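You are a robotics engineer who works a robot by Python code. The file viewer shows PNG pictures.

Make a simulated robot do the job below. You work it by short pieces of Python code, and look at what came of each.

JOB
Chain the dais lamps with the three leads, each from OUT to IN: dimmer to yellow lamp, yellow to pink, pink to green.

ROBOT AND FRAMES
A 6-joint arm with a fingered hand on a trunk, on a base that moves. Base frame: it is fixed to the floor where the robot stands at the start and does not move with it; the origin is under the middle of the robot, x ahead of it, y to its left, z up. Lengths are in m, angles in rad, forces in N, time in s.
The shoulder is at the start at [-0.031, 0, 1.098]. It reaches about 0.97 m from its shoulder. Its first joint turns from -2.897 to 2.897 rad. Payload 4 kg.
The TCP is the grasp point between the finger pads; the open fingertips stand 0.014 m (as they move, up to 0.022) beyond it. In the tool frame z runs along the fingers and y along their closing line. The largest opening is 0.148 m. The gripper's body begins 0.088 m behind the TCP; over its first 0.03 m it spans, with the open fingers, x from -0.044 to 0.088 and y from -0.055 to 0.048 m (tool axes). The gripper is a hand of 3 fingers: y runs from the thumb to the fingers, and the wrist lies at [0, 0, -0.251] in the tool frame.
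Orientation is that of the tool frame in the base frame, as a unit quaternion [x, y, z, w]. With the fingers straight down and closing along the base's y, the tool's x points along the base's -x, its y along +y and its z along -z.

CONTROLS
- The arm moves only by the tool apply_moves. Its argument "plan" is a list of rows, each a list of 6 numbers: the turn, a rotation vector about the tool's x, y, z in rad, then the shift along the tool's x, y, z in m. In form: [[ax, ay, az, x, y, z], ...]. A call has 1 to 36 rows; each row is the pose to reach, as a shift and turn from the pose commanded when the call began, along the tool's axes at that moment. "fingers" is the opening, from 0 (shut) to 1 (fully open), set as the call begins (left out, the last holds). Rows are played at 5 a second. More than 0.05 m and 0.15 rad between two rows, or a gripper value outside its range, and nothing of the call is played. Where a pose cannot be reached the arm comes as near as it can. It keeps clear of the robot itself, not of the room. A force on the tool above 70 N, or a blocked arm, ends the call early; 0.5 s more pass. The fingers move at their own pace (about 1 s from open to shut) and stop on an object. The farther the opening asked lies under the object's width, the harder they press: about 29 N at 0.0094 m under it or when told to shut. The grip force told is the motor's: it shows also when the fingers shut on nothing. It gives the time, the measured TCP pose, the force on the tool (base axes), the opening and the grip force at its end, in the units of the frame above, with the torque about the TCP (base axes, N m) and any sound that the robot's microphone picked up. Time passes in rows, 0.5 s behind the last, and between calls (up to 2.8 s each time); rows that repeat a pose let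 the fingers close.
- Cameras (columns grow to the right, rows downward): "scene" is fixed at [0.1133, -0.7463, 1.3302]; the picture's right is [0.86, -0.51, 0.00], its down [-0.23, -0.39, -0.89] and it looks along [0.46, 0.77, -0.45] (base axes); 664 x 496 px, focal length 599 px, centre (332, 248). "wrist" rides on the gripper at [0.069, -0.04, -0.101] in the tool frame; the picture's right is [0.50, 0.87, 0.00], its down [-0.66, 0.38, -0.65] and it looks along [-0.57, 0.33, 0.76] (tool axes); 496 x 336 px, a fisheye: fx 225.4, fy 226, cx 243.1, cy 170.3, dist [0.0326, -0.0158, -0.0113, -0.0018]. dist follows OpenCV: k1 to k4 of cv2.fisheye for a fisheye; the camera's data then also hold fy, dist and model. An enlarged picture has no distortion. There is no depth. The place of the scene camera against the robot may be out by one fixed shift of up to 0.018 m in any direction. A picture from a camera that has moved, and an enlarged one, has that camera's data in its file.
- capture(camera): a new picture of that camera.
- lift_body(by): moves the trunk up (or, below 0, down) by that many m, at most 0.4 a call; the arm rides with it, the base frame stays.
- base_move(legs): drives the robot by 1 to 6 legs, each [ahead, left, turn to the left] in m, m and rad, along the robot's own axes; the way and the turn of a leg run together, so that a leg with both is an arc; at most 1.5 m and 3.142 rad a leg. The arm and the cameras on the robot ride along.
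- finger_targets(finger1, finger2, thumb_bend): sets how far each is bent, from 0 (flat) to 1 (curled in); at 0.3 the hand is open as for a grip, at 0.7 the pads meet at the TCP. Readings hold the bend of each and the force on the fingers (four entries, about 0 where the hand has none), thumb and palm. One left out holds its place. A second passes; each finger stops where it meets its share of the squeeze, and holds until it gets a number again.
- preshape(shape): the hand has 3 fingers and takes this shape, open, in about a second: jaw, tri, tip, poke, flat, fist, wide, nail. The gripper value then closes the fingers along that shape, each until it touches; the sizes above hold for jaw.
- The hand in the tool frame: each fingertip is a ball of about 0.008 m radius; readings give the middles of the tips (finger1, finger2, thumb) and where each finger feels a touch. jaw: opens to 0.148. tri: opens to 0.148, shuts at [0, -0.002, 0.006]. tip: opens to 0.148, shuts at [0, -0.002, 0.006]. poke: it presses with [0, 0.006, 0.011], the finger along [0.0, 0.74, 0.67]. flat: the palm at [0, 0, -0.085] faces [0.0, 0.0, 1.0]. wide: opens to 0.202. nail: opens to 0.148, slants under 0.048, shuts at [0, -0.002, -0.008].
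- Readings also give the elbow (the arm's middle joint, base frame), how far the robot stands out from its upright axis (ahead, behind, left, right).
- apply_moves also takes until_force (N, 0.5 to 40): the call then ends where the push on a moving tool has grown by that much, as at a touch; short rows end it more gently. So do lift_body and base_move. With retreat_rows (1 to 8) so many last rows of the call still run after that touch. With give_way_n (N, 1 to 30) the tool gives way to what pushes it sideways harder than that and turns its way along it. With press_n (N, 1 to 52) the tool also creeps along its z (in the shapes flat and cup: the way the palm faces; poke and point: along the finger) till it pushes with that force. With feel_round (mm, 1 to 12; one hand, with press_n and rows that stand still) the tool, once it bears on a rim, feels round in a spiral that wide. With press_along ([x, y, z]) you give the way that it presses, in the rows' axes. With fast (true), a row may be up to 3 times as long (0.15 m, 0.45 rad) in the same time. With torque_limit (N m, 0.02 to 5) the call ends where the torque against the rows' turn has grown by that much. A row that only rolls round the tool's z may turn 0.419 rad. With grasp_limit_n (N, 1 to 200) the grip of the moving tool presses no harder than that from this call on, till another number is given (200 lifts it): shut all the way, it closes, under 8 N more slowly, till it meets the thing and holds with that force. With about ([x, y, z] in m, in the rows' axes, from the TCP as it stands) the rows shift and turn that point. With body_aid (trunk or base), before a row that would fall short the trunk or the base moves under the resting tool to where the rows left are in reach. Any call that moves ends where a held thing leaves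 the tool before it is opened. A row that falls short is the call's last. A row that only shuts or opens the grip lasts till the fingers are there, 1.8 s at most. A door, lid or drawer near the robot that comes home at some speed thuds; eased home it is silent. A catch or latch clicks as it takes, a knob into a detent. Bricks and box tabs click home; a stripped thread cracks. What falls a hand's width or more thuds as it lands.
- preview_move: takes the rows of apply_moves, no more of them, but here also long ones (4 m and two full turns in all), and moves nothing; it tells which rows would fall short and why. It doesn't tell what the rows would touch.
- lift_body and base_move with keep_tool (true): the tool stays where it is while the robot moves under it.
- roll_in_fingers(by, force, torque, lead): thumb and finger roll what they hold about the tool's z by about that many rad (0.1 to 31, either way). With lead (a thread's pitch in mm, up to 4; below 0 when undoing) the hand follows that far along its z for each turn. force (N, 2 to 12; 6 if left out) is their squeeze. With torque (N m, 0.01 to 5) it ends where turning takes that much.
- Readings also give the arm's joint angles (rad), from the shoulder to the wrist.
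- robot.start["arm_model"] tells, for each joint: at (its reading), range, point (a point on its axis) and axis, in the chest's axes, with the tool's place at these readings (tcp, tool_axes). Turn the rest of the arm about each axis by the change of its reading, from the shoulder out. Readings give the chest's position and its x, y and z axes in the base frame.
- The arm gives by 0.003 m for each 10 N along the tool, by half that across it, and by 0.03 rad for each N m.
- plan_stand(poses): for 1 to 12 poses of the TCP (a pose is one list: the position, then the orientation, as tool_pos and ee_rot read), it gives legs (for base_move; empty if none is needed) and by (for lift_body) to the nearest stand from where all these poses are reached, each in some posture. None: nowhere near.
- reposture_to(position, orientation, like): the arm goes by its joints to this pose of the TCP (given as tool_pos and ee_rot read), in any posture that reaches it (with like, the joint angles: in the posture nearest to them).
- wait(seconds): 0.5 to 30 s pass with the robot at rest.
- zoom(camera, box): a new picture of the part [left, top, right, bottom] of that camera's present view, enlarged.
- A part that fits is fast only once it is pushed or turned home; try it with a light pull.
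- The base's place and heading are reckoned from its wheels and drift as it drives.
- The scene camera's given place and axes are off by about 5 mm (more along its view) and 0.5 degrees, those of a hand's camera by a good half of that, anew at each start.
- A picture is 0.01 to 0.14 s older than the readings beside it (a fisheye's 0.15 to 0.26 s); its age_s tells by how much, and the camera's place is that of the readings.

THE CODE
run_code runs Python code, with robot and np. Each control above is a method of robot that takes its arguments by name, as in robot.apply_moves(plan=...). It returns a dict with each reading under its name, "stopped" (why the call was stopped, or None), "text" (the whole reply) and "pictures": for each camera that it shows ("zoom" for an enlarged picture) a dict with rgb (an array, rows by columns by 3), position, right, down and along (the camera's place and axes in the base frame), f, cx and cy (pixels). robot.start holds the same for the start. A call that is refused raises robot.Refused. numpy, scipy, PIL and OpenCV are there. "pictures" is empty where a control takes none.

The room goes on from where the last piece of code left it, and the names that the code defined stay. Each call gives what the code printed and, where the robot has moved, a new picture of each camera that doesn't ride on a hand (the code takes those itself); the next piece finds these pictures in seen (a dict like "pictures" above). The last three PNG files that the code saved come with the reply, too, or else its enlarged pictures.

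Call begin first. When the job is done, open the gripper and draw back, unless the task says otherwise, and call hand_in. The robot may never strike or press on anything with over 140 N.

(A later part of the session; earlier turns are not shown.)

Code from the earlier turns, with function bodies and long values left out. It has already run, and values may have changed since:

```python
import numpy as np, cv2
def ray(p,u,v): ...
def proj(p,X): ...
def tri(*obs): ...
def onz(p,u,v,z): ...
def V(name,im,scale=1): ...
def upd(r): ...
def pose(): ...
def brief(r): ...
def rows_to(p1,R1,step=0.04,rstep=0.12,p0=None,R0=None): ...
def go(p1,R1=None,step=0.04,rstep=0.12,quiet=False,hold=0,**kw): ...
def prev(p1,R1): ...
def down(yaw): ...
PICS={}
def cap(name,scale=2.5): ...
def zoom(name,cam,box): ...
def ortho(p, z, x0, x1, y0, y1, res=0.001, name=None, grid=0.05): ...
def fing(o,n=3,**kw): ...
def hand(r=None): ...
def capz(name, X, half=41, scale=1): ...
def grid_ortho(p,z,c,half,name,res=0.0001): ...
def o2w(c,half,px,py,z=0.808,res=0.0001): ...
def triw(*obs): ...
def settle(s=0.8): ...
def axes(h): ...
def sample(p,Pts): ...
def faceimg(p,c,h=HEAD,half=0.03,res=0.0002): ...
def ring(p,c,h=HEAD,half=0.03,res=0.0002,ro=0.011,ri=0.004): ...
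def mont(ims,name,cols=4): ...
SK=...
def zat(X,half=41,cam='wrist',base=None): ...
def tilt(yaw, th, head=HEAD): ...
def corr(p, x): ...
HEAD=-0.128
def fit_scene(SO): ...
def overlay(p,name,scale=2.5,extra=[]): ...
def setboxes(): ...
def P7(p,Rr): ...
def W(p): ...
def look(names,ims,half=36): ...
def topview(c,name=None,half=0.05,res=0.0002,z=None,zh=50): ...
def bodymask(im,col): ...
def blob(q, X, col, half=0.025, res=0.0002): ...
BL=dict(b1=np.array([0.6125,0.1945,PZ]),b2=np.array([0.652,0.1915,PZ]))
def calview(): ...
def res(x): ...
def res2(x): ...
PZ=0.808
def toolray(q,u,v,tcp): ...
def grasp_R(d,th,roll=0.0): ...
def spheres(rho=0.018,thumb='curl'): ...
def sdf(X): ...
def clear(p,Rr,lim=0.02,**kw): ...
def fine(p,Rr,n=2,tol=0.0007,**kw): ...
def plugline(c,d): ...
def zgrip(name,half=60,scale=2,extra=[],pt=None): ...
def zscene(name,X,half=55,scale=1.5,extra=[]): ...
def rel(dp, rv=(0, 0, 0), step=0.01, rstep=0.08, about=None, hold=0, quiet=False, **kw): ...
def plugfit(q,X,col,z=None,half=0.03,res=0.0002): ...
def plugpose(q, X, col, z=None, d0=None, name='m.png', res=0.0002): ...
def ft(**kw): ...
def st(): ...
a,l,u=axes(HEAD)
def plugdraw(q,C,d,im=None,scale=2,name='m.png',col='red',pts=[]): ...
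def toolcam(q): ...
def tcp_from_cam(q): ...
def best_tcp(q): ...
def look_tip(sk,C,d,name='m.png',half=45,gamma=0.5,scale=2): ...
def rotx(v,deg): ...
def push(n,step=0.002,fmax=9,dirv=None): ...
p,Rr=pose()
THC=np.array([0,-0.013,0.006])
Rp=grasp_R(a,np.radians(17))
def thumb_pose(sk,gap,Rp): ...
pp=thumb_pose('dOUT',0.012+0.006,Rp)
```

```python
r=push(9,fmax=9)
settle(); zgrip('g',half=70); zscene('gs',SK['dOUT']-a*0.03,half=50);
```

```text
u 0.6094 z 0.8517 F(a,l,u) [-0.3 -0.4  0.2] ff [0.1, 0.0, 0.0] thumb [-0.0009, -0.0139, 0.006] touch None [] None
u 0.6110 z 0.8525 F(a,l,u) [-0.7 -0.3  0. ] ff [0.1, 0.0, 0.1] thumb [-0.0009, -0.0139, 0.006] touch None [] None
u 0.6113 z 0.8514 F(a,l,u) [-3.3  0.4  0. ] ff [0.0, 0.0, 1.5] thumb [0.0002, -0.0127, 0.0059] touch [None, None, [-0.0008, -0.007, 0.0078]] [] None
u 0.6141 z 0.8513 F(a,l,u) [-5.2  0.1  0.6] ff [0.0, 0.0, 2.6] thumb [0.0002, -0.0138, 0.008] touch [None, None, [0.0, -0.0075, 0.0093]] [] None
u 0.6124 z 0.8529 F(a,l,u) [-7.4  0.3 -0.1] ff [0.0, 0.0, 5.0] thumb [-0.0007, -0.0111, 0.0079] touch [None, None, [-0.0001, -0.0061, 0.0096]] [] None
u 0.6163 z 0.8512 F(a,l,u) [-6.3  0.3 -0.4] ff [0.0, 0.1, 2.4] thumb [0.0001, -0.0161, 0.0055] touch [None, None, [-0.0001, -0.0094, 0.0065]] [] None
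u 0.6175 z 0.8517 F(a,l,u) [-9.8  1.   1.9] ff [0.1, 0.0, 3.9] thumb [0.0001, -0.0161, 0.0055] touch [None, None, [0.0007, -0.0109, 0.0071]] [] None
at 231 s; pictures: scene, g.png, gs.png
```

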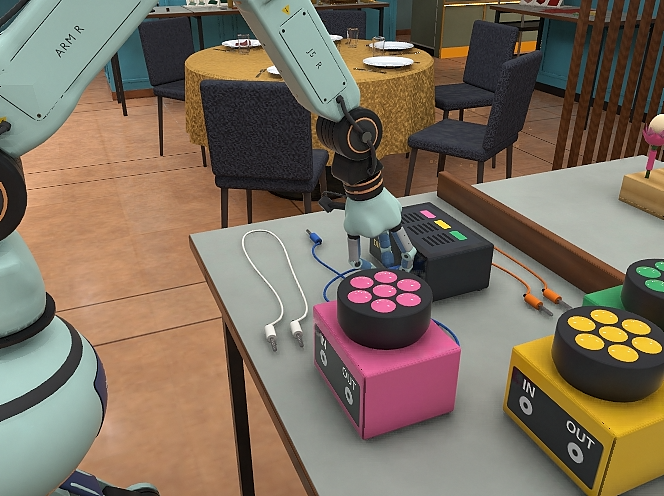

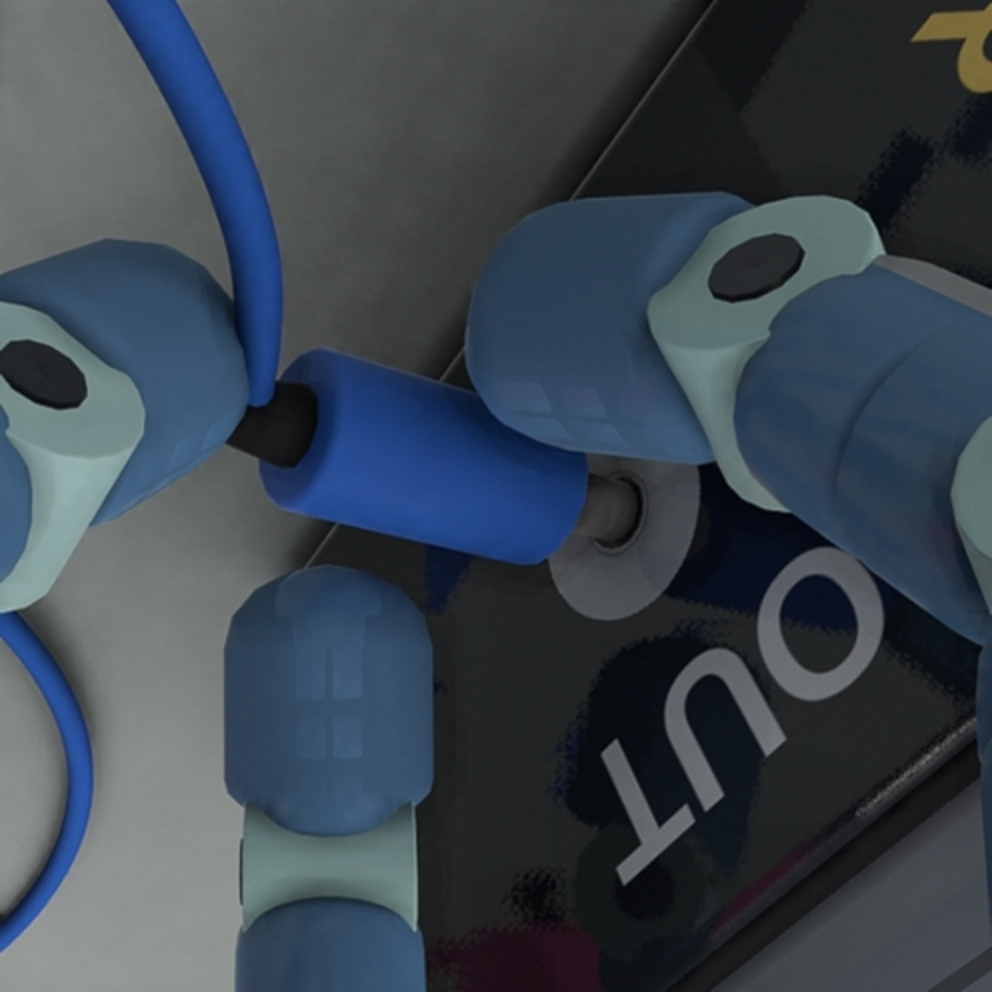

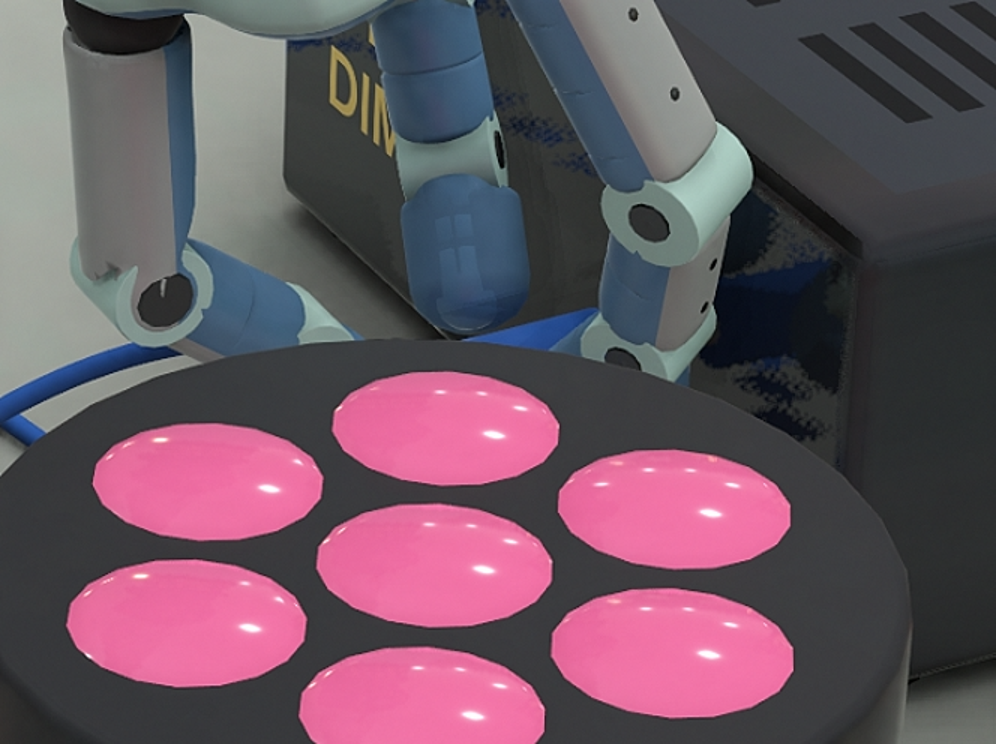

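```python
r=push(5,fmax=14); print(r['text'])
settle(); zgrip('g',half=70); zscene('gs',SK['dOUT']-a*0.03,half=50);
```

```text
u 0.6181 z 0.8526 F(a,l,u) [-11.3   0.9   2.8] ff [0.1, 0.0, 4.8] thumb [-0.0003, -0.0168, 0.0058] touch [None, None, [-0.0001, -0.0104, 0.0064]] [] None
u 0.6195 z 0.8518 F(a,l,u) [-12.9   0.5   3.5] ff [0.0, 0.1, 5.8] thumb [-0.0005, -0.0184, 0.0063] touch [None, None, [0.0004, -0.0136, 0.0086]] [] None
u 0.6220 z 0.8526 F(a,l,u) [-15.4   0.4   5.1] ff [0.2, 0.0, 7.3] thumb [-0.0001, -0.0186, 0.0068] touch [None, None, [-0.0002, -0.0141, 0.0087]] [] None
time: 233.6
tool_pos: [0.6224, -0.037, 0.8526]
ee_rot: [0.744, 0.653, 0.092, 0.107]
force: [-14.1, 3.5, 5.4]
mean force: [-15.18, 2.32, 5.07]
ft_torque: [0.06, 0.24, 0.0]
width: 0.0213
finger_force: 3.4
shape: fingers
bend: [0.62, 0.62, 0.65]
finger forces: [0.2, 0.0, 0.0, 0.0, 7.3, 0.0]
fingertips: [[0.0206, 0.0109, 0.0064], [-0.0187, 0.0119, 0.0064], [-0.0001, -0.0186, 0.0068]]
touch: [-, -, [-0.0002, -0.0141, 0.0087]]
joint angles: [0.061, 0.532, 0.0, 1.89, -0.047, 0.283, 0.117]
elbow: [0.3364, -0.0111, 1.3619]
joints allow a turn about the tool's z of: [2.793, -3.142]
trunk travel left (down, up): [-0.25, 0.067]
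robot x, y, heading: [0.1033, -0.0005, 0.004]
stands out: [0.556, 0.294, 0.354, 0.26]
chest position: [0.0401, 0.0003, 1.104]
chest axes: [[0.9883, 0.002, -0.1525], [-0.0021, 1.0, -0.0003], [0.1525, 0.0006, 0.9883]]
at 234 s; pictures: scene, g.png, gs.png
```

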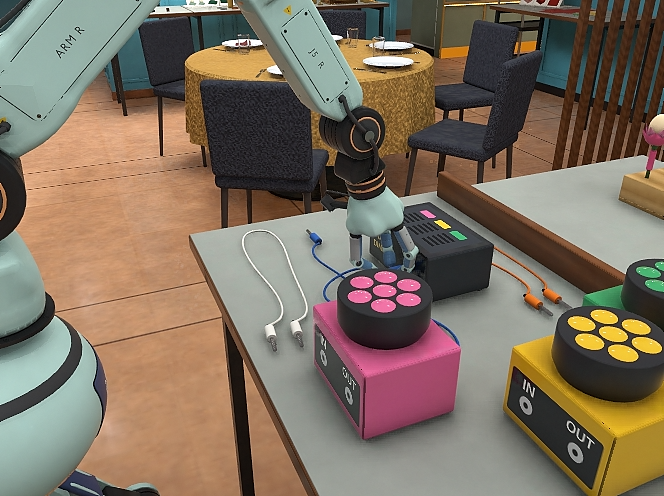

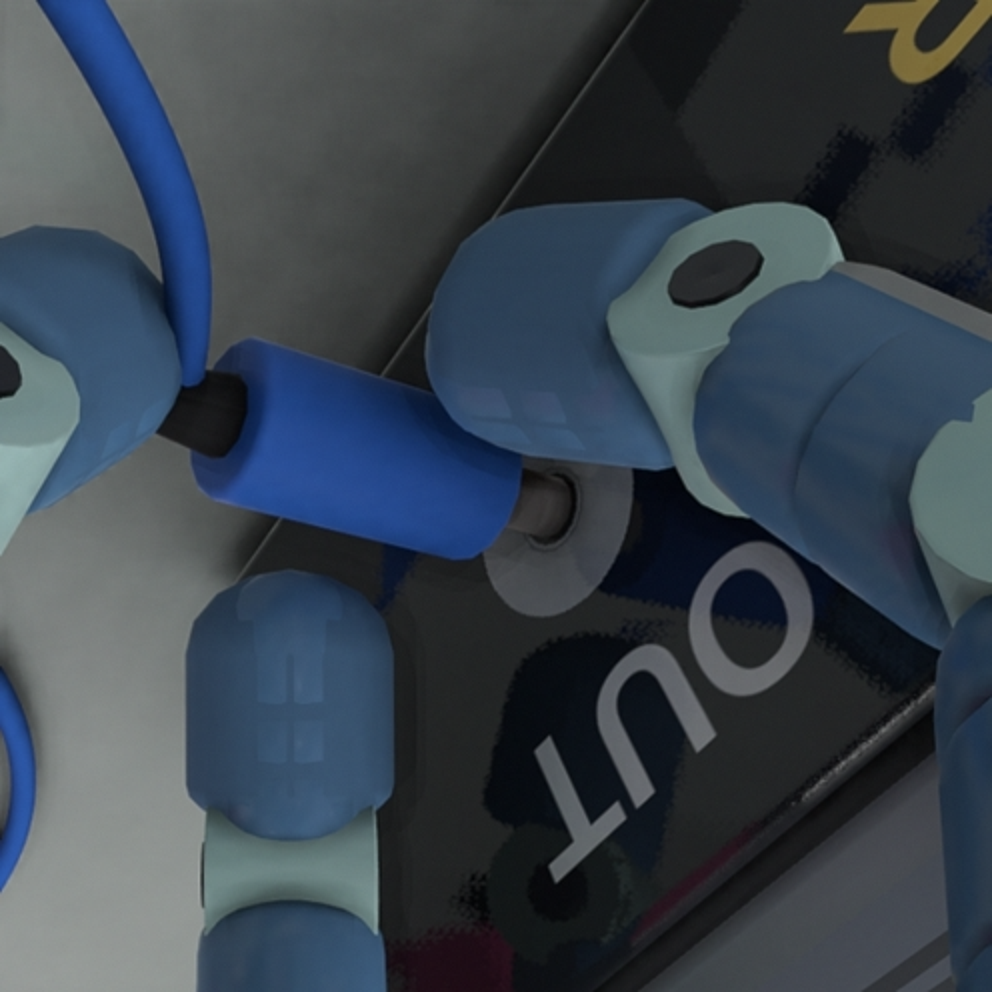

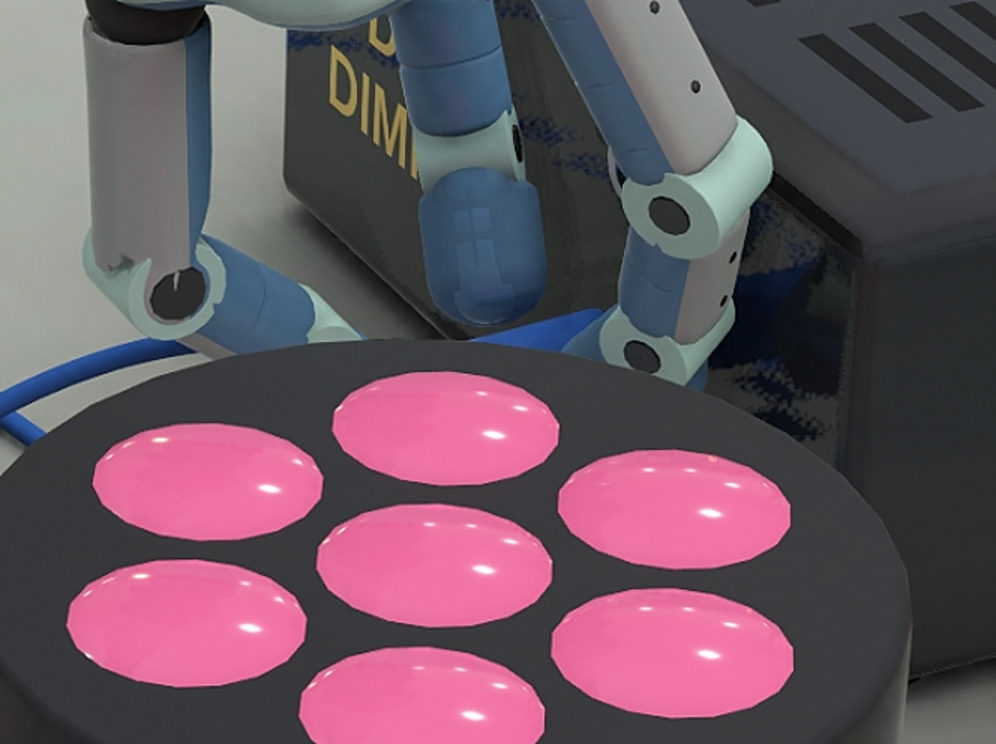

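```python
def meanF(r):
    a,l,u=axes(HEAD); F=np.array(r.get('mean force',r['force'])); return np.array([F@a,F@l,F[2]])
def push2(n,step=0.0015,fmax=14,k=0.0005,F=None):
    a,l,u=axes(HEAD)
    if F is None: F=meanF(settle(0.6))
    for i in range(n):
        side=np.clip(F[1:]*k,-0.0015,0.0015)
        s_=step if (-F[0]<fmax and np.hypot(*F[1:])<2.0) else 0
        r=rel(a*s_+l*side[0]+u*side[1],step=0.001,hold=3,quiet=True)
        F=meanF(r); p,Rr=pose(); th=p+Rr.apply(r['fingertips'][2])
        extra=[s for s in r['text'].split('\n') if 'sound' in s or 'click' in s or 'heard' in s]
        print('step %.1f'%(s_*1000),'tcp u %.4f z %.4f'%(p@a,p[2]),'thumb u %.4f z %.4f'%(th@a,th[2]),'F',F.round(1),'ff',[r['finger forces'][k_] for k_ in(0,1,4)],'touch',r.get('touch'),extra,r['stopped'])
        if r['stopped'] or extra or (-F[0]>fmax and np.hypot(*F[1:])<0.8): break
    return r
r=push2(6,fmax=14)
settle(); zgrip('g',half=70); zscene('gs',SK['dOUT']-a*0.03,half=50);
```

```text
step 0.0 tcp u 0.6211 z 0.8541 thumb u 0.6033 z 0.8417 F [-15.    0.3   3.6] ff [0.0, 0.0, 7.1] touch [None, None, [-0.0002, -0.0147, 0.009]] [] None
step 0.0 tcp u 0.6222 z 0.8548 thumb u 0.6045 z 0.8424 F [-13.    0.2   0.6] ff [0.0, 0.1, 5.8] touch [None, None, [-0.0005, -0.0157, 0.0091]] [] None
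step 1.5 tcp u 0.6244 z 0.8539 thumb u 0.6085 z 0.8416 F [-8.9 -0.3  0.1] ff [0.1, 0.0, 3.5] touch [None, None, [0.0, -0.0127, 0.0078]] [] None
step 1.5 tcp u 0.6264 z 0.8541 thumb u 0.6105 z 0.8418 F [-9.1  0.3 -0.3] ff [0.0, 0.1, 3.5] touch [None, None, [0.0006, -0.0127, 0.0079]] [] None
step 1.5 tcp u 0.6289 z 0.8533 thumb u 0.6130 z 0.8410 F [-9.5  0.3  0.4] ff [0.0, 0.0, 3.8] touch [None, None, [-0.0001, -0.0129, 0.0085]] [] None
step 1.5 tcp u 0.6307 z 0.8536 thumb u 0.6148 z 0.8413 F [-9.7 -0.1  0.5] ff [0.1, 0.0, 3.9] touch [None, None, [-0.0006, -0.0124, 0.0081]] ['heard: snap'] None
at 242 s; pictures: scene, g.png, gs.png
```

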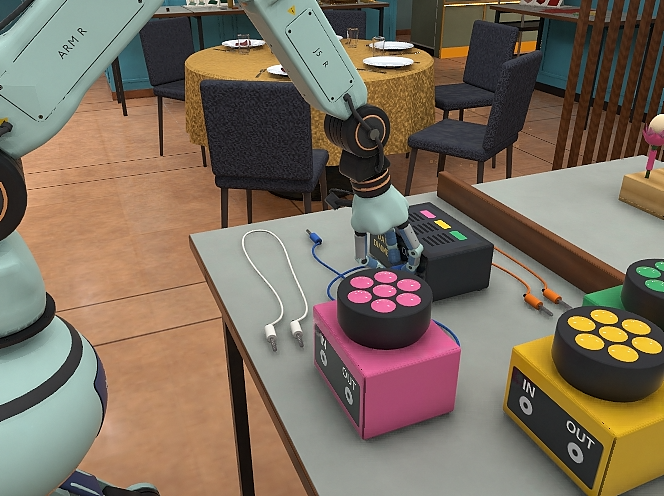

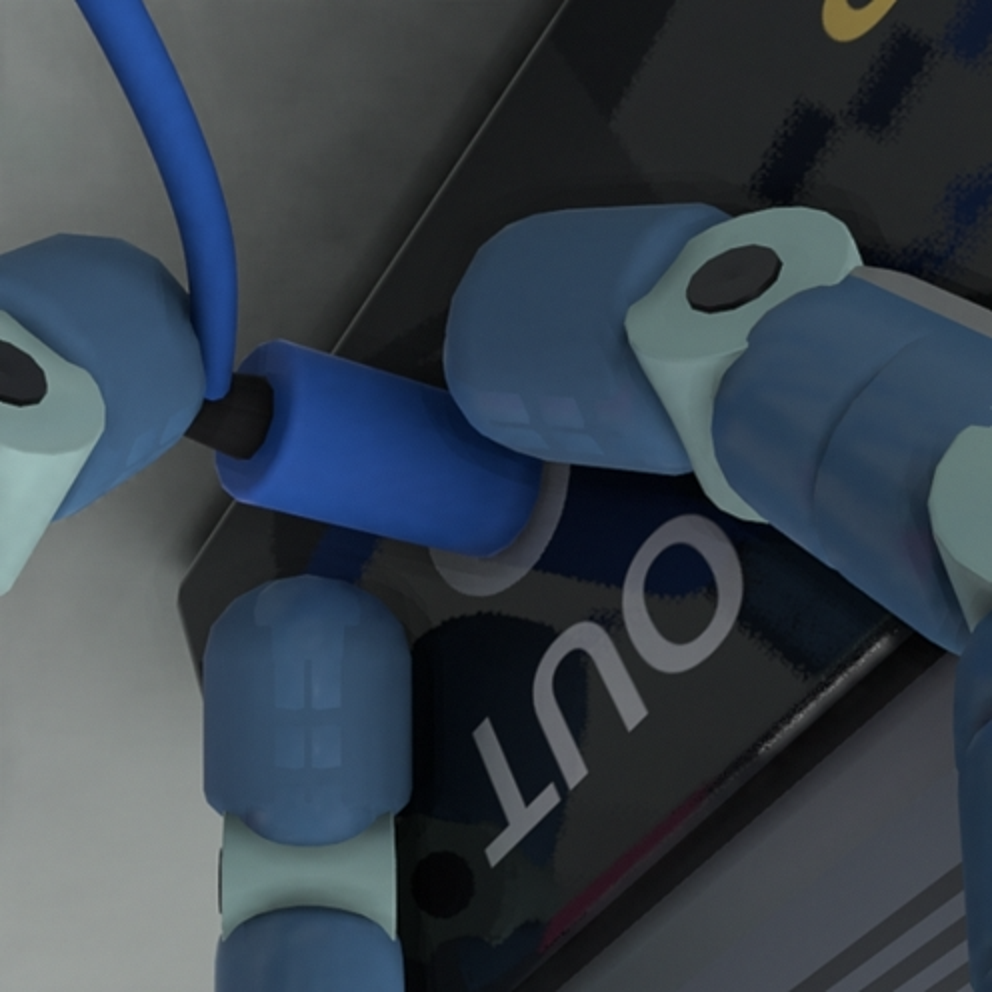

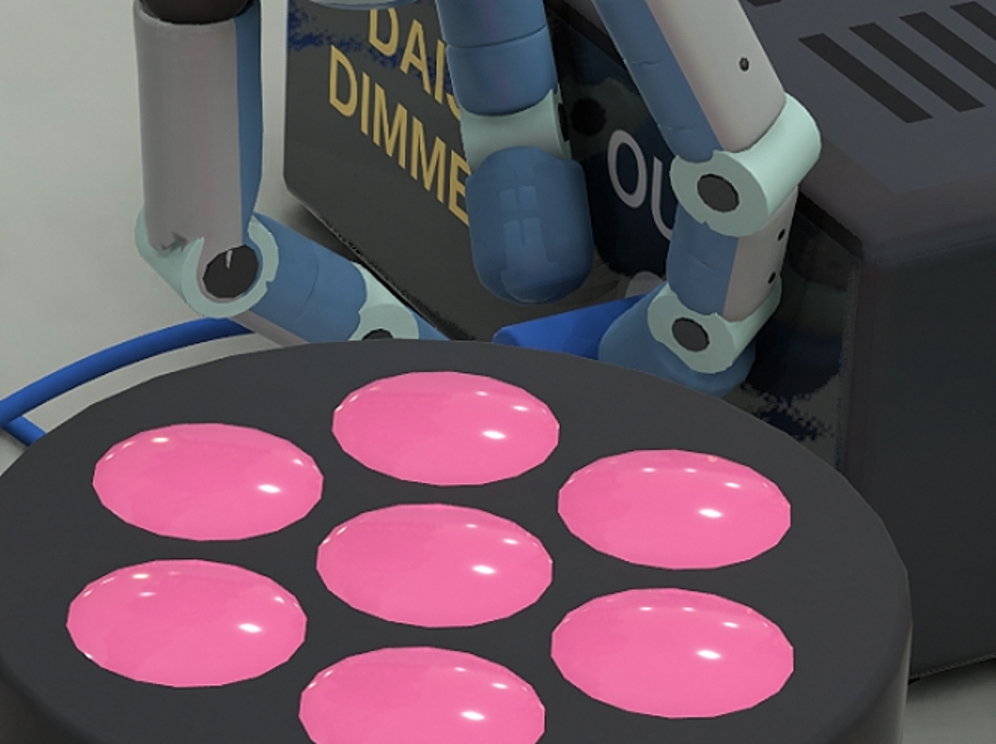

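```python
r=push2(3,step=0.0012,fmax=12.5)
rel(-a*0.012,step=0.003,quiet=True)
ft(finger1=0.6,finger2=0.6,thumb_bend=0.6)
rel(u*0.05-a*0.005,step=0.01); settle()
def seated(sk,name='m.png',half=40,gap=0.0):
    a,l,u=axes(HEAD)
    q=W(zat(SK[sk]-a*0.015,half,base=W(robot.capture(camera='wrist')['pictures']['wrist']))); PICS['seat']=q
    plugdraw(q,SK[sk]-a*(0.014+gap),a,(255*(q['rgb']/255.)**0.6).astype('u1'),name=name)
fing(0.6); settle()
seated('dOUT'); cap('w');
```

```text
step 1.2 tcp u 0.6310 z 0.8537 thumb u 0.6151 z 0.8414 F [-11.1  -0.2   1. ] ff [0.0, 0.1, 4.7] touch [None, None, [0.0005, -0.0136, 0.0081]] [] None
step 1.2 tcp u 0.6307 z 0.8547 thumb u 0.6149 z 0.8424 F [-12.6   1.    0.7] ff [1.5, 0.0, 4.8] touch [[0.0334, 0.0286, -0.0064], None, [0.0005, -0.0132, 0.009]] [] None
step 0.0 tcp u 0.6307 z 0.8550 thumb u 0.6148 z 0.8427 F [-11.9  -0.1  -0.8] ff [1.4, 0.0, 4.3] touch [[0.0341, 0.0285, -0.0076], None, [0.0003, -0.014, 0.0085]] [] None
fingers w 0.0314 bend [0.6, 0.6, 0.59] tips [[0.0233, 0.0136, 0.0061], [-0.0239, 0.0123, 0.006], [0.0006, -0.0273, 0.0051]] ff 0.0 [0.1, 0.0, 0.0, 0.1, 0.0, 0.1]
   touch None F [0.2, -0.7, -0.3] pos [0.6244, -0.0362, 0.8555] None
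t 250.4 pos [0.6205, -0.0345, 0.905] q [0.744, 0.652, 0.096, 0.111] F [-0.2, 0.4, -0.3] T [0.03, 0.0, 0.0] w 0.0314 ff 0.0 stop None
at 253 s; pictures: scene, m.png, w.png
```

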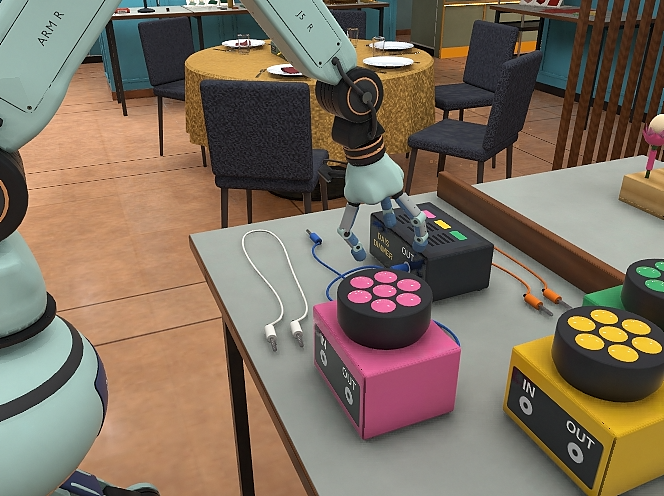

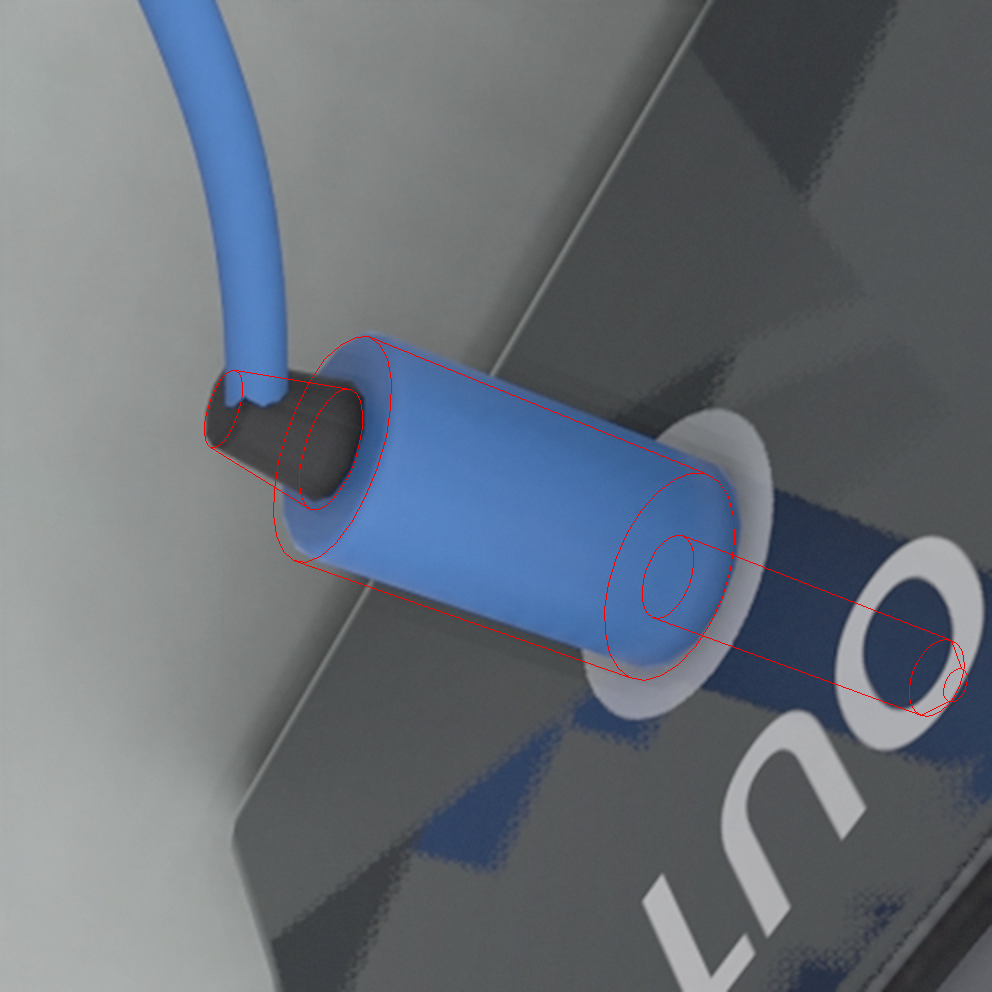

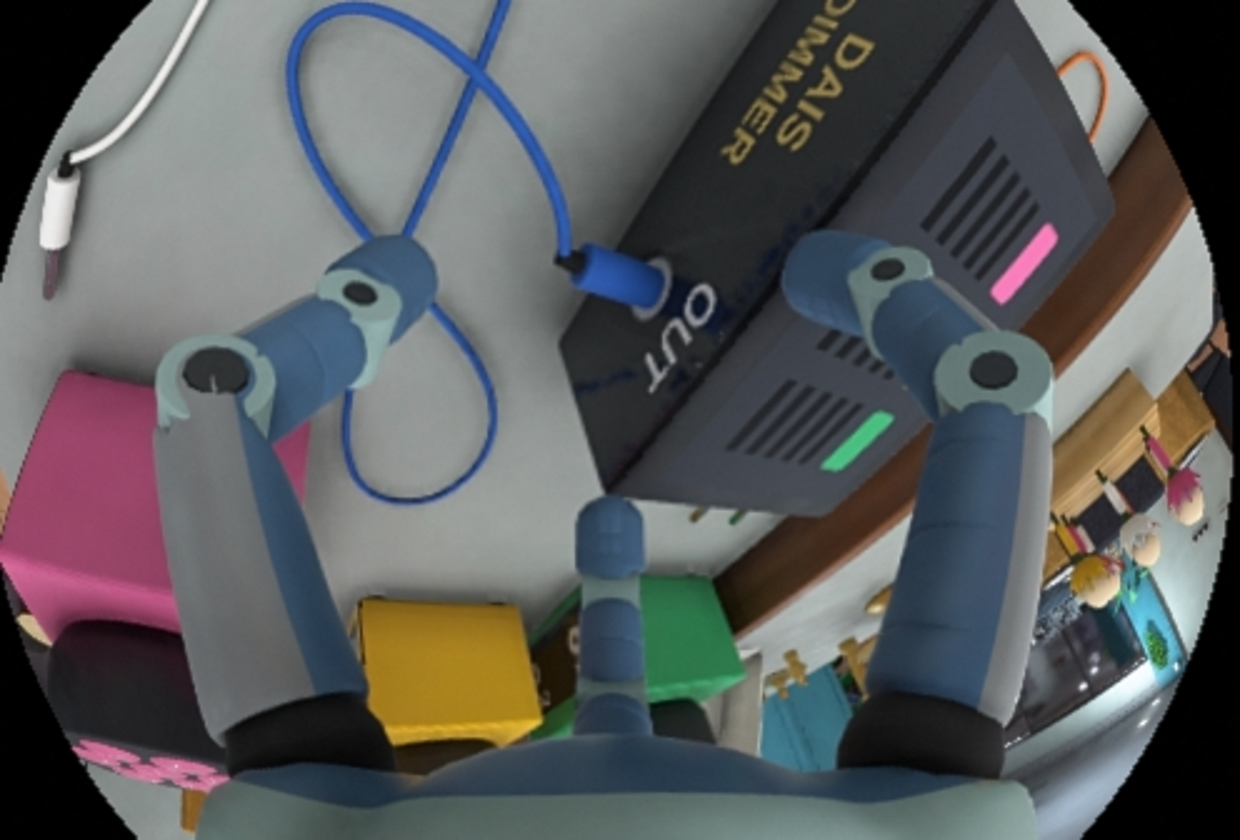

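```python
def measure_plug(X,d,col,name='m.png',zh=55):
    q=W(zat(np.array(X)+np.array(d)*0.01,zh,base=W(robot.capture(camera='wrist')['pictures']['wrist']))); PICS['mp']=q
    c=plugfit(q,X,col)
    # direction from the long edges of the body in the top view
    res=0.0001; half=0.03
    im=np.array(ortho(q,PZ,c[0]-half,c[0]+half,c[1]-half,c[1]+half,res=res,grid=None))
    m=cv2.morphologyEx(bodymask(im,col).astype('u1'),cv2.MORPH_OPEN,cv2.getStructuringElement(cv2.MORPH_ELLIPSE,(55,55)))
    n,lab,stt,cen=cv2.connectedComponentsWithStats(m); k=1+np.argmin(np.linalg.norm(cen[1:]-half/res,axis=1))
    ys,xs=np.nonzero(lab==k); P=np.stack([-ys*res,-xs*res],1); P-=P.mean(0)
    a0=np.arctan2(d[1],d[0]); best=[]
    for t in np.arange(-0.7,0.7,0.004):
        e=np.array([-np.sin(a0+t),np.cos(a0+t)]); w=P@e; best.append((np.percentile(w,99.8)-np.percentile(w,0.2),t))
    w,t=min(best); dn=np.array([np.cos(a0+t),np.sin(a0+t),0])
    # refer to the averaged tool pose
    p2,R2=tcp_from_cam(q); p1,R1=q['tcp']
    plugdraw(q,c,dn,name=name); print('plug',c,dn,'width',round(w,4),'tcp-cam',((p1-p2)*1000).round(1))
    return c,dn
for roll in [0.2,0.35,0.5]:
    for th,back in [(0,0.075),(0,0.043),(8,0.034)]:
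        Ri=grasp_R(a,np.radians(th),roll); print(roll,th,back,clear(SK['yIN']-a*back-Ri.apply([0,0,0.009]),Ri,lim=0.025,thumb=0.034))
    Rp=grasp_R(a,np.radians(21),roll); print(roll,'push',[clear(thumb_pose('yIN',g,Rp),Rp,lim=0.025,rho=0.023,thumb=0.013) for g in(0.025,0)])
rel(u*0.05,step=0.02,quiet=True)
d1=np.array([0.085,1,0]); d1/=np.linalg.norm(d1)
go(BL['b1']-d1*0.009+u*0.14,grasp_R(d1,0),quiet=True)
go(BL['b1']-d1*0.009+u*0.05,grasp_R(d1,0)); settle()
c1,d1=measure_plug(BL['b1'],d1,'blue')
```

```text
0.2 0 0.075 {'cam-p': 0.0142, 'f1-p': 0.0174}
0.2 0 0.043 {'palm-y': -0.0024, 'f2-y': 0.007, 'f1-y': 0.0072, 'cam-p': 0.0201}
0.2 8 0.034 {'palm-y': 0.0035, 'f2-y': 0.0053, 'f1-y': 0.0061, 'cam-p': 0.0143}
0.2 push [{'cam-p': 0.0079, 'f1-p': 0.0192}, {'cam-p': 0.0066, 'f2-y': 0.0098, 'f1-y': 0.0098, 'palm-y': 0.0238}]
0.35 0 0.075 {}
0.35 0 0.043 {'palm-y': -0.0049, 'f2-y': 0.007, 'f1-y': 0.0081}
0.35 8 0.034 {'palm-y': 0.0013, 'f2-y': 0.0053, 'f1-y': 0.0066}
0.35 push [{'cam-p': 0.0248}, {'f2-y': 0.0098, 'f1-y': 0.0098, 'palm-y': 0.0223, 'cam-p': 0.0238}]
0.5 0 0.075 {}
0.5 0 0.043 {'palm-y': -0.004, 'f2-y': 0.007, 'f1-y': 0.0091}
0.5 8 0.034 {'palm-y': 0.0025, 'f2-y': 0.0053, 'f1-y': 0.0069}
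0.5 push [{}, {'f1-y': 0.0098, 'f2-y': 0.0098, 'palm-y': 0.0236}]
t 258.6 pos [0.6141, 0.1838, 0.8575] q [0.041, 0.999, 0.002, -0.001] F [-1.0, 0.6, 0.2] T [0.01, 0.01, -0.01] w 0.0881 ff 0.1 stop None
plug [0.6123 0.1938 0.808 ] [0.0887 0.9961 0.    ] width 0.0159 tcp-cam [-0.2  1.1  0. ]
at 259 s; pictures: scene, m.png
```

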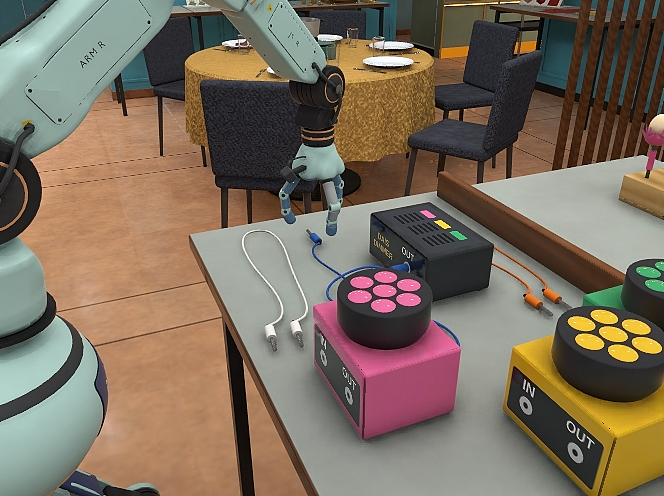

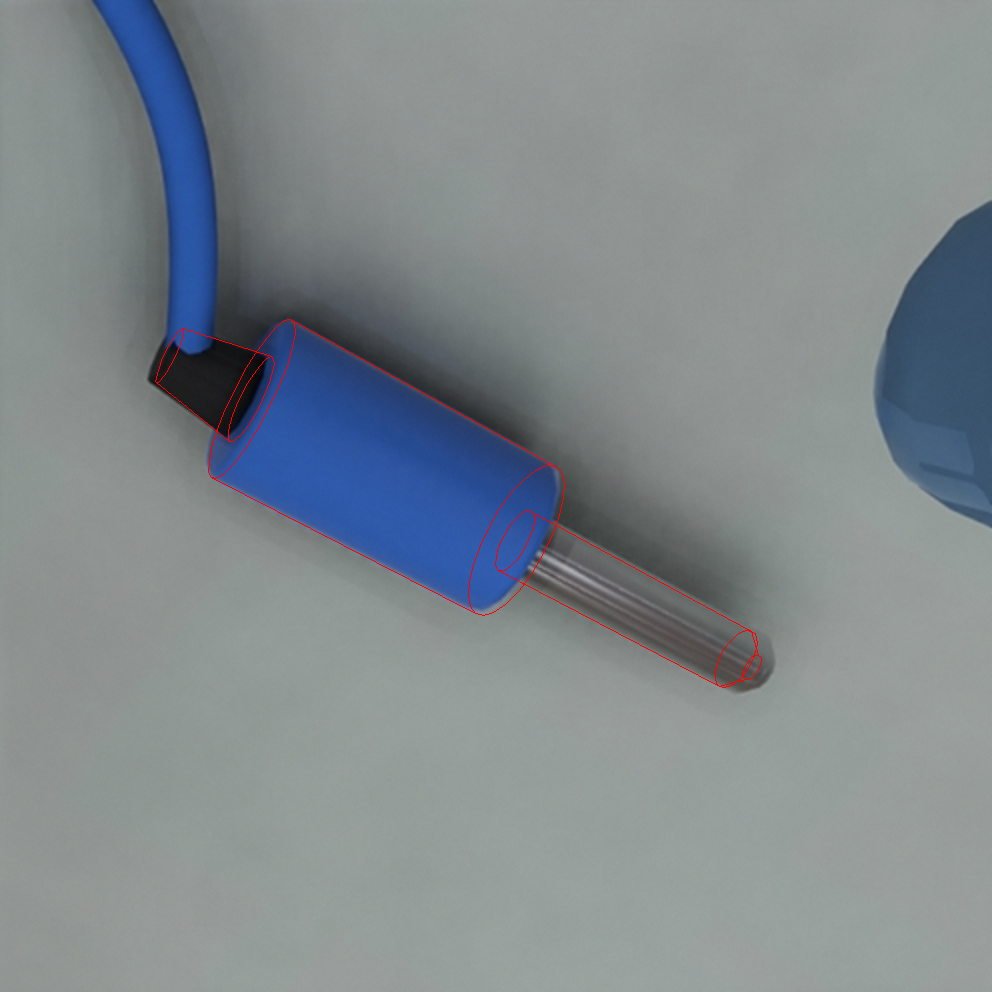

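```python
def descend(c,d,back=0.0105,th=0.0,thumb=0.57):
    Rg=grasp_R(d,th); pg=c-d*back; pg[2]=0.8155
    fing(0.2); upd(robot.finger_targets(thumb_bend=thumb))
    go(pg+[0,0,0.016],Rg,step=0.02,hold=1,quiet=True); settle(0.6)
    q=W(robot.capture(camera='wrist')['pictures']['wrist']); q['tcp']=pose(); p,_=best_tcp(q)
    print('hover err',((p-pg)*1000).round(1))
    rel(np.r_[(pg-p)[:2],0.008-(p-pg)[2]],hold=1,quiet=True)
    r=rel([0,0,-0.013],step=0.001,until_force=2.0,quiet=True); settle(0.6); st()
    return pg
def pinch(fmin=2.6,bends=(0.645,0.66,0.668,0.675,0.682,0.689)):
    for b in bends:
        r=ft(finger1=b,finger2=b)
        if min(r['finger forces'][:2])>fmin: break
    return r
pg=descend(c1,d1)
r=pinch()
zgrip('g',extra=plugline(c1,d1),pt=c1+[0,0,0.005])
rel([0,0,0.004],step=0.001,quiet=True); st()
rel([0,0,0.012],step=0.002,quiet=True); settle(); st()
zgrip('g2'); zscene('gs',c1+[0,0,0.02]);
```

```text
hover err [-1.  -1.9 15. ]
t 267.1 pos [0.6103, 0.1865, 0.8139] q [0.045, 0.999, -0.001, 0.003] F [0.4, -0.3, 0.3] T [0.01, -0.02, 0.0] w 0.0348 ff 0.1 stop stopped in row 12: the force on the tool changed by as much as was asked; the commanded pose now lies on the row's line, as far along as the tool got
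fingers w 0.0348 bend [0.62, 0.62, 0.56] tips [[0.0198, 0.0117, 0.0049], [-0.0189, 0.011, 0.0048], [0.0001, -0.0335, 0.0066]] ff 0.1 [0.2, 0.0, 0.0, 0.0, 0.2, 0.0]
   touch None F [0.2, 0.3, 1.1] pos [0.6103, 0.1865, 0.8139] None
fingers w 0.0305 bend [0.65, 0.64, 0.56] tips [[0.0153, 0.0084, 0.0065], [-0.0168, 0.0098, 0.0051], [0.0001, -0.0335, 0.0066]] ff 0.5 [0.0, 0.0, 0.0, 0.0, 0.2, 0.0]
   touch None F [-0.1, 0.5, 1.0] pos [0.6103, 0.1866, 0.8139] None
fingers w 0.0289 bend [0.66, 0.66, 0.56] tips [[0.014, 0.0077, 0.0062], [-0.0134, 0.007, 0.0061], [0.0001, -0.0335, 0.0066]] ff 3.0 [3.2, 2.4, 0.1, 0.1, 0.1, 0.0]
   touch [[0.0091, 0.0068, 0.0081], [-0.0074, 0.0071, 0.0071], None] F [-0.2, -0.3, 0.7] pos [0.6104, 0.1865, 0.8142] None
fingers w 0.0353 bend [0.64, 0.66, 0.56] tips [[0.0139, 0.0143, 0.0046], [-0.0137, 0.0077, 0.0044], [0.0001, -0.0335, 0.0066]] ff 1.0 [0.6, 0.6, 0.0, 0.0, 0.8, 0.0]
   touch [[0.0071, 0.0119, 0.0067], [-0.0068, 0.0094, 0.0057], [0.0028, -0.0366, 0.0149]] F [-0.1, -0.9, 0.3] pos [0.6093, 0.186, 0.8138] None
fingers w 0.0288 bend [0.66, 0.68, 0.56] tips [[0.0127, 0.0075, 0.0043], [-0.0166, -0.0046, 0.0051], [0.0001, -0.0335, 0.0066]] ff 0.9 [0.3, 0.0, 0.0, 0.0, 0.3, 0.0]
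   touch [None, None, [0.005, -0.0359, 0.0152]] F [-0.3, -0.1, 0.6] pos [0.6094, 0.186, 0.8138] None
fingers w 0.0185 bend [0.71, 0.67, 0.56] tips [[0.0112, -0.0022, 0.0045], [-0.0072, 0.0161, 0.0056], [0.001, -0.0332, 0.0056]] ff 11.3 [9.1, 12.4, 0.1, 0.1, 0.0, 0.0]
   touch [[0.0067, 0.0016, 0.0049], [-0.0036, 0.0123, 0.0086], None] F [-0.6, 0.7, 2.9] pos [0.6104, 0.1873, 0.8151] None
t 276.0 pos [0.6106, 0.1838, 0.8173] q [0.045, 0.999, 0.0, 0.004] F [-0.9, -1.6, 2.7] T [0.02, 0.0, -0.01] w 0.0252 ff 1.9 stop stopped in row 2: the held thing left the tool; the commanded pose is now the measured one
fingers w 0.0252 bend [0.68, 0.61, 0.56] tips [[0.0109, 0.0063, 0.0059], [-0.0116, 0.0231, 0.0081], [-0.0001, -0.0347, 0.0059]] ff 1.9 [0.8, 2.7, 0.0, 0.1, 0.1, 0.0]
   touch [[0.0058, 0.0083, 0.0094], [-0.0119, 0.0212, 0.0167], None] F [-0.9, -1.6, 2.7] pos [0.6106, 0.1838, 0.8173] stopped in row 2: the held thing left the tool; the commanded pose is now the measured one
t 277.1 pos [0.6107, 0.184, 0.8178] q [0.045, 0.999, 0.0, 0.004] F [0.3, 0.8, 1.5] T [0.01, 0.01, 0.01] w 0.0345 ff 0.8 stop stopped in row 2: the held thing left the tool; the commanded pose is now the measured one
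fingers w 0.0346 bend [0.64, 0.58, 0.56] tips [[0.0122, 0.0144, 0.0068], [-0.0102, 0.0344, 0.009], [-0.0001, -0.0347, 0.0059]] ff 1.2 [0.0, 2.3, 0.0, 0.0, 0.0, 0.1]
   touch [None, [-0.0136, 0.0325, 0.0186], None] F [-0.6, -1.1, 2.4] pos [0.611, 0.1836, 0.8194] None
at 278 s; pictures: scene, g.png, g2.png, gs.png
```

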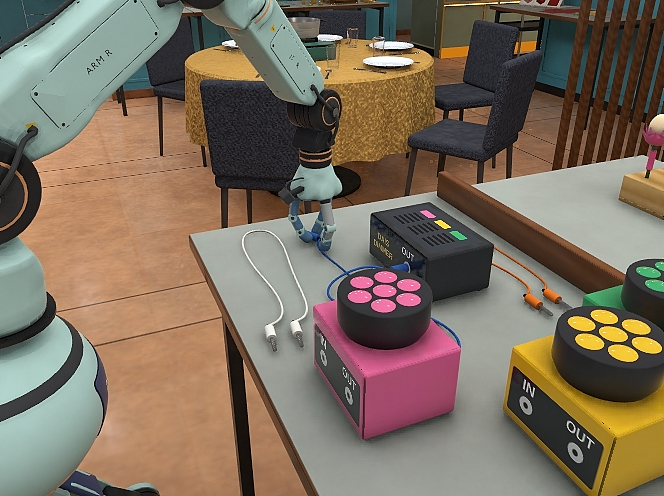

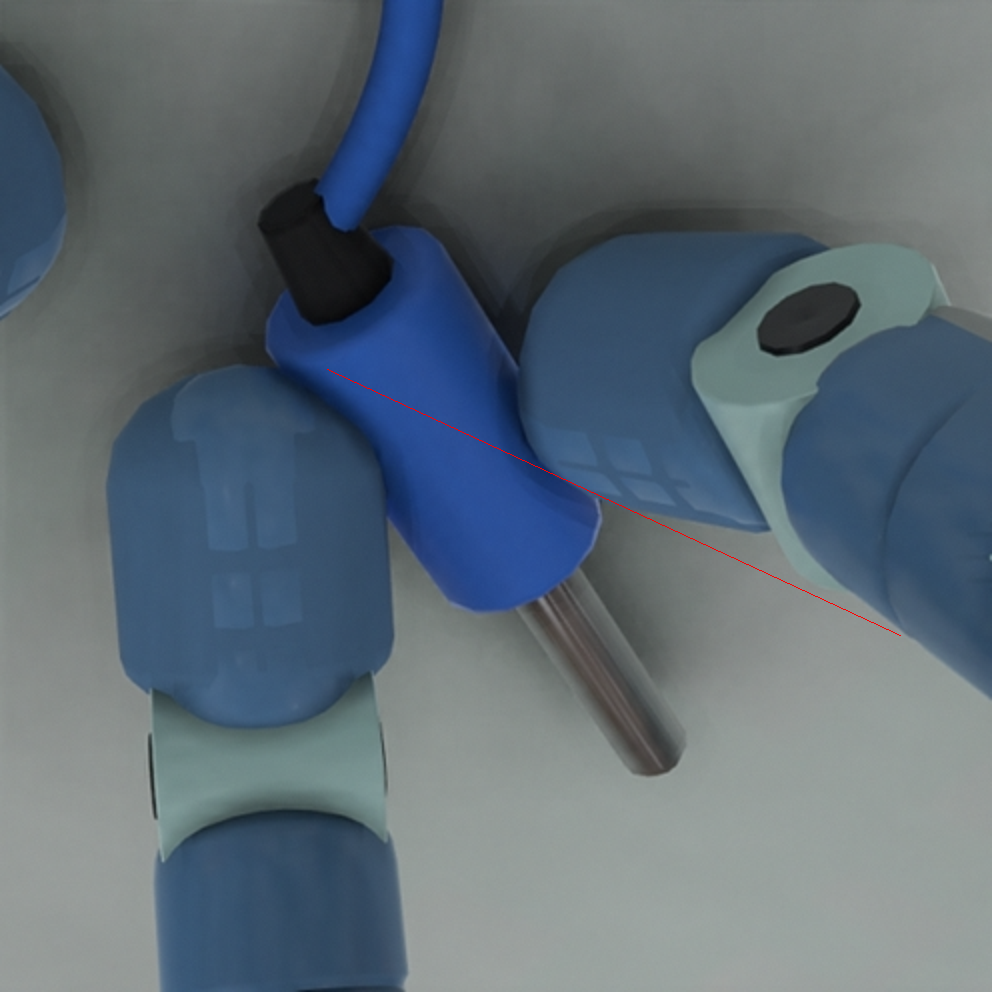

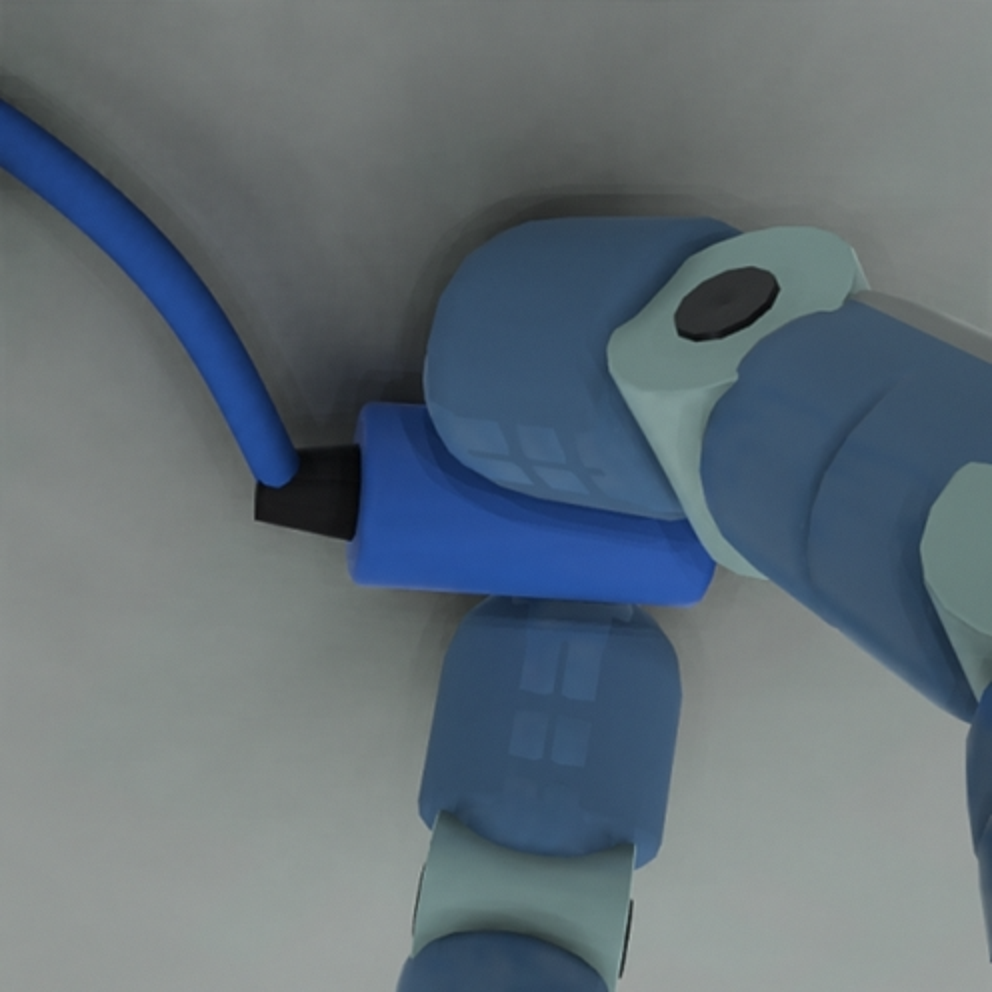

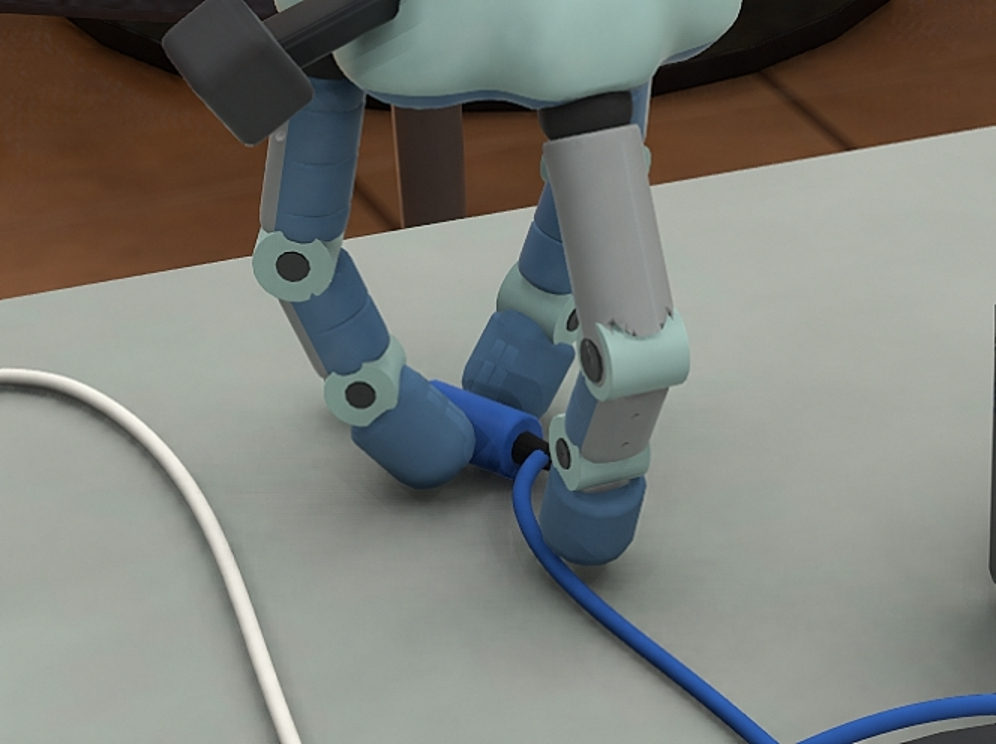

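```python
fing(0.45,n=5,grasp_limit_n=8); st()
rel([0,0,0.04],step=0.01,quiet=True); fing(0.6); settle(); st()
c1,d1=measure_plug(c1+d1*0.008,np.array([-0.3,1,0]),'blue')
```

```text
jaw w 0.0672 bend [0.52, 0.52, 0.52] tips [[0.0362, 0.0209, 0.006], [-0.0363, 0.0201, 0.0063], [0.0002, -0.0411, 0.0061]] ff 0.1 [0.1, 0.0, 0.0, 0.1, 0.0, 0.0]
   touch None F [-0.2, 0.1, -0.7] pos [0.6099, 0.1845, 0.8188] None
jaw w 0.0876 bend [0.46, 0.46, 0.46] tips [[0.0456, 0.0262, 0.0052], [-0.0447, 0.0261, 0.0064], [-0.0005, -0.0515, 0.0065]] ff 0.0 [0.0, 0.1, 0.1, 0.1, 0.0, 0.0]
   touch None F [0.3, -0.4, 0.4] pos [0.6104, 0.1846, 0.8593] None
plug [0.6124 0.2063 0.808 ] [-0.3026  0.9531  0.    ] width 0.0169 tcp-cam [-1.7  0.7  1.1]
at 283 s; pictures: scene, m.png
```

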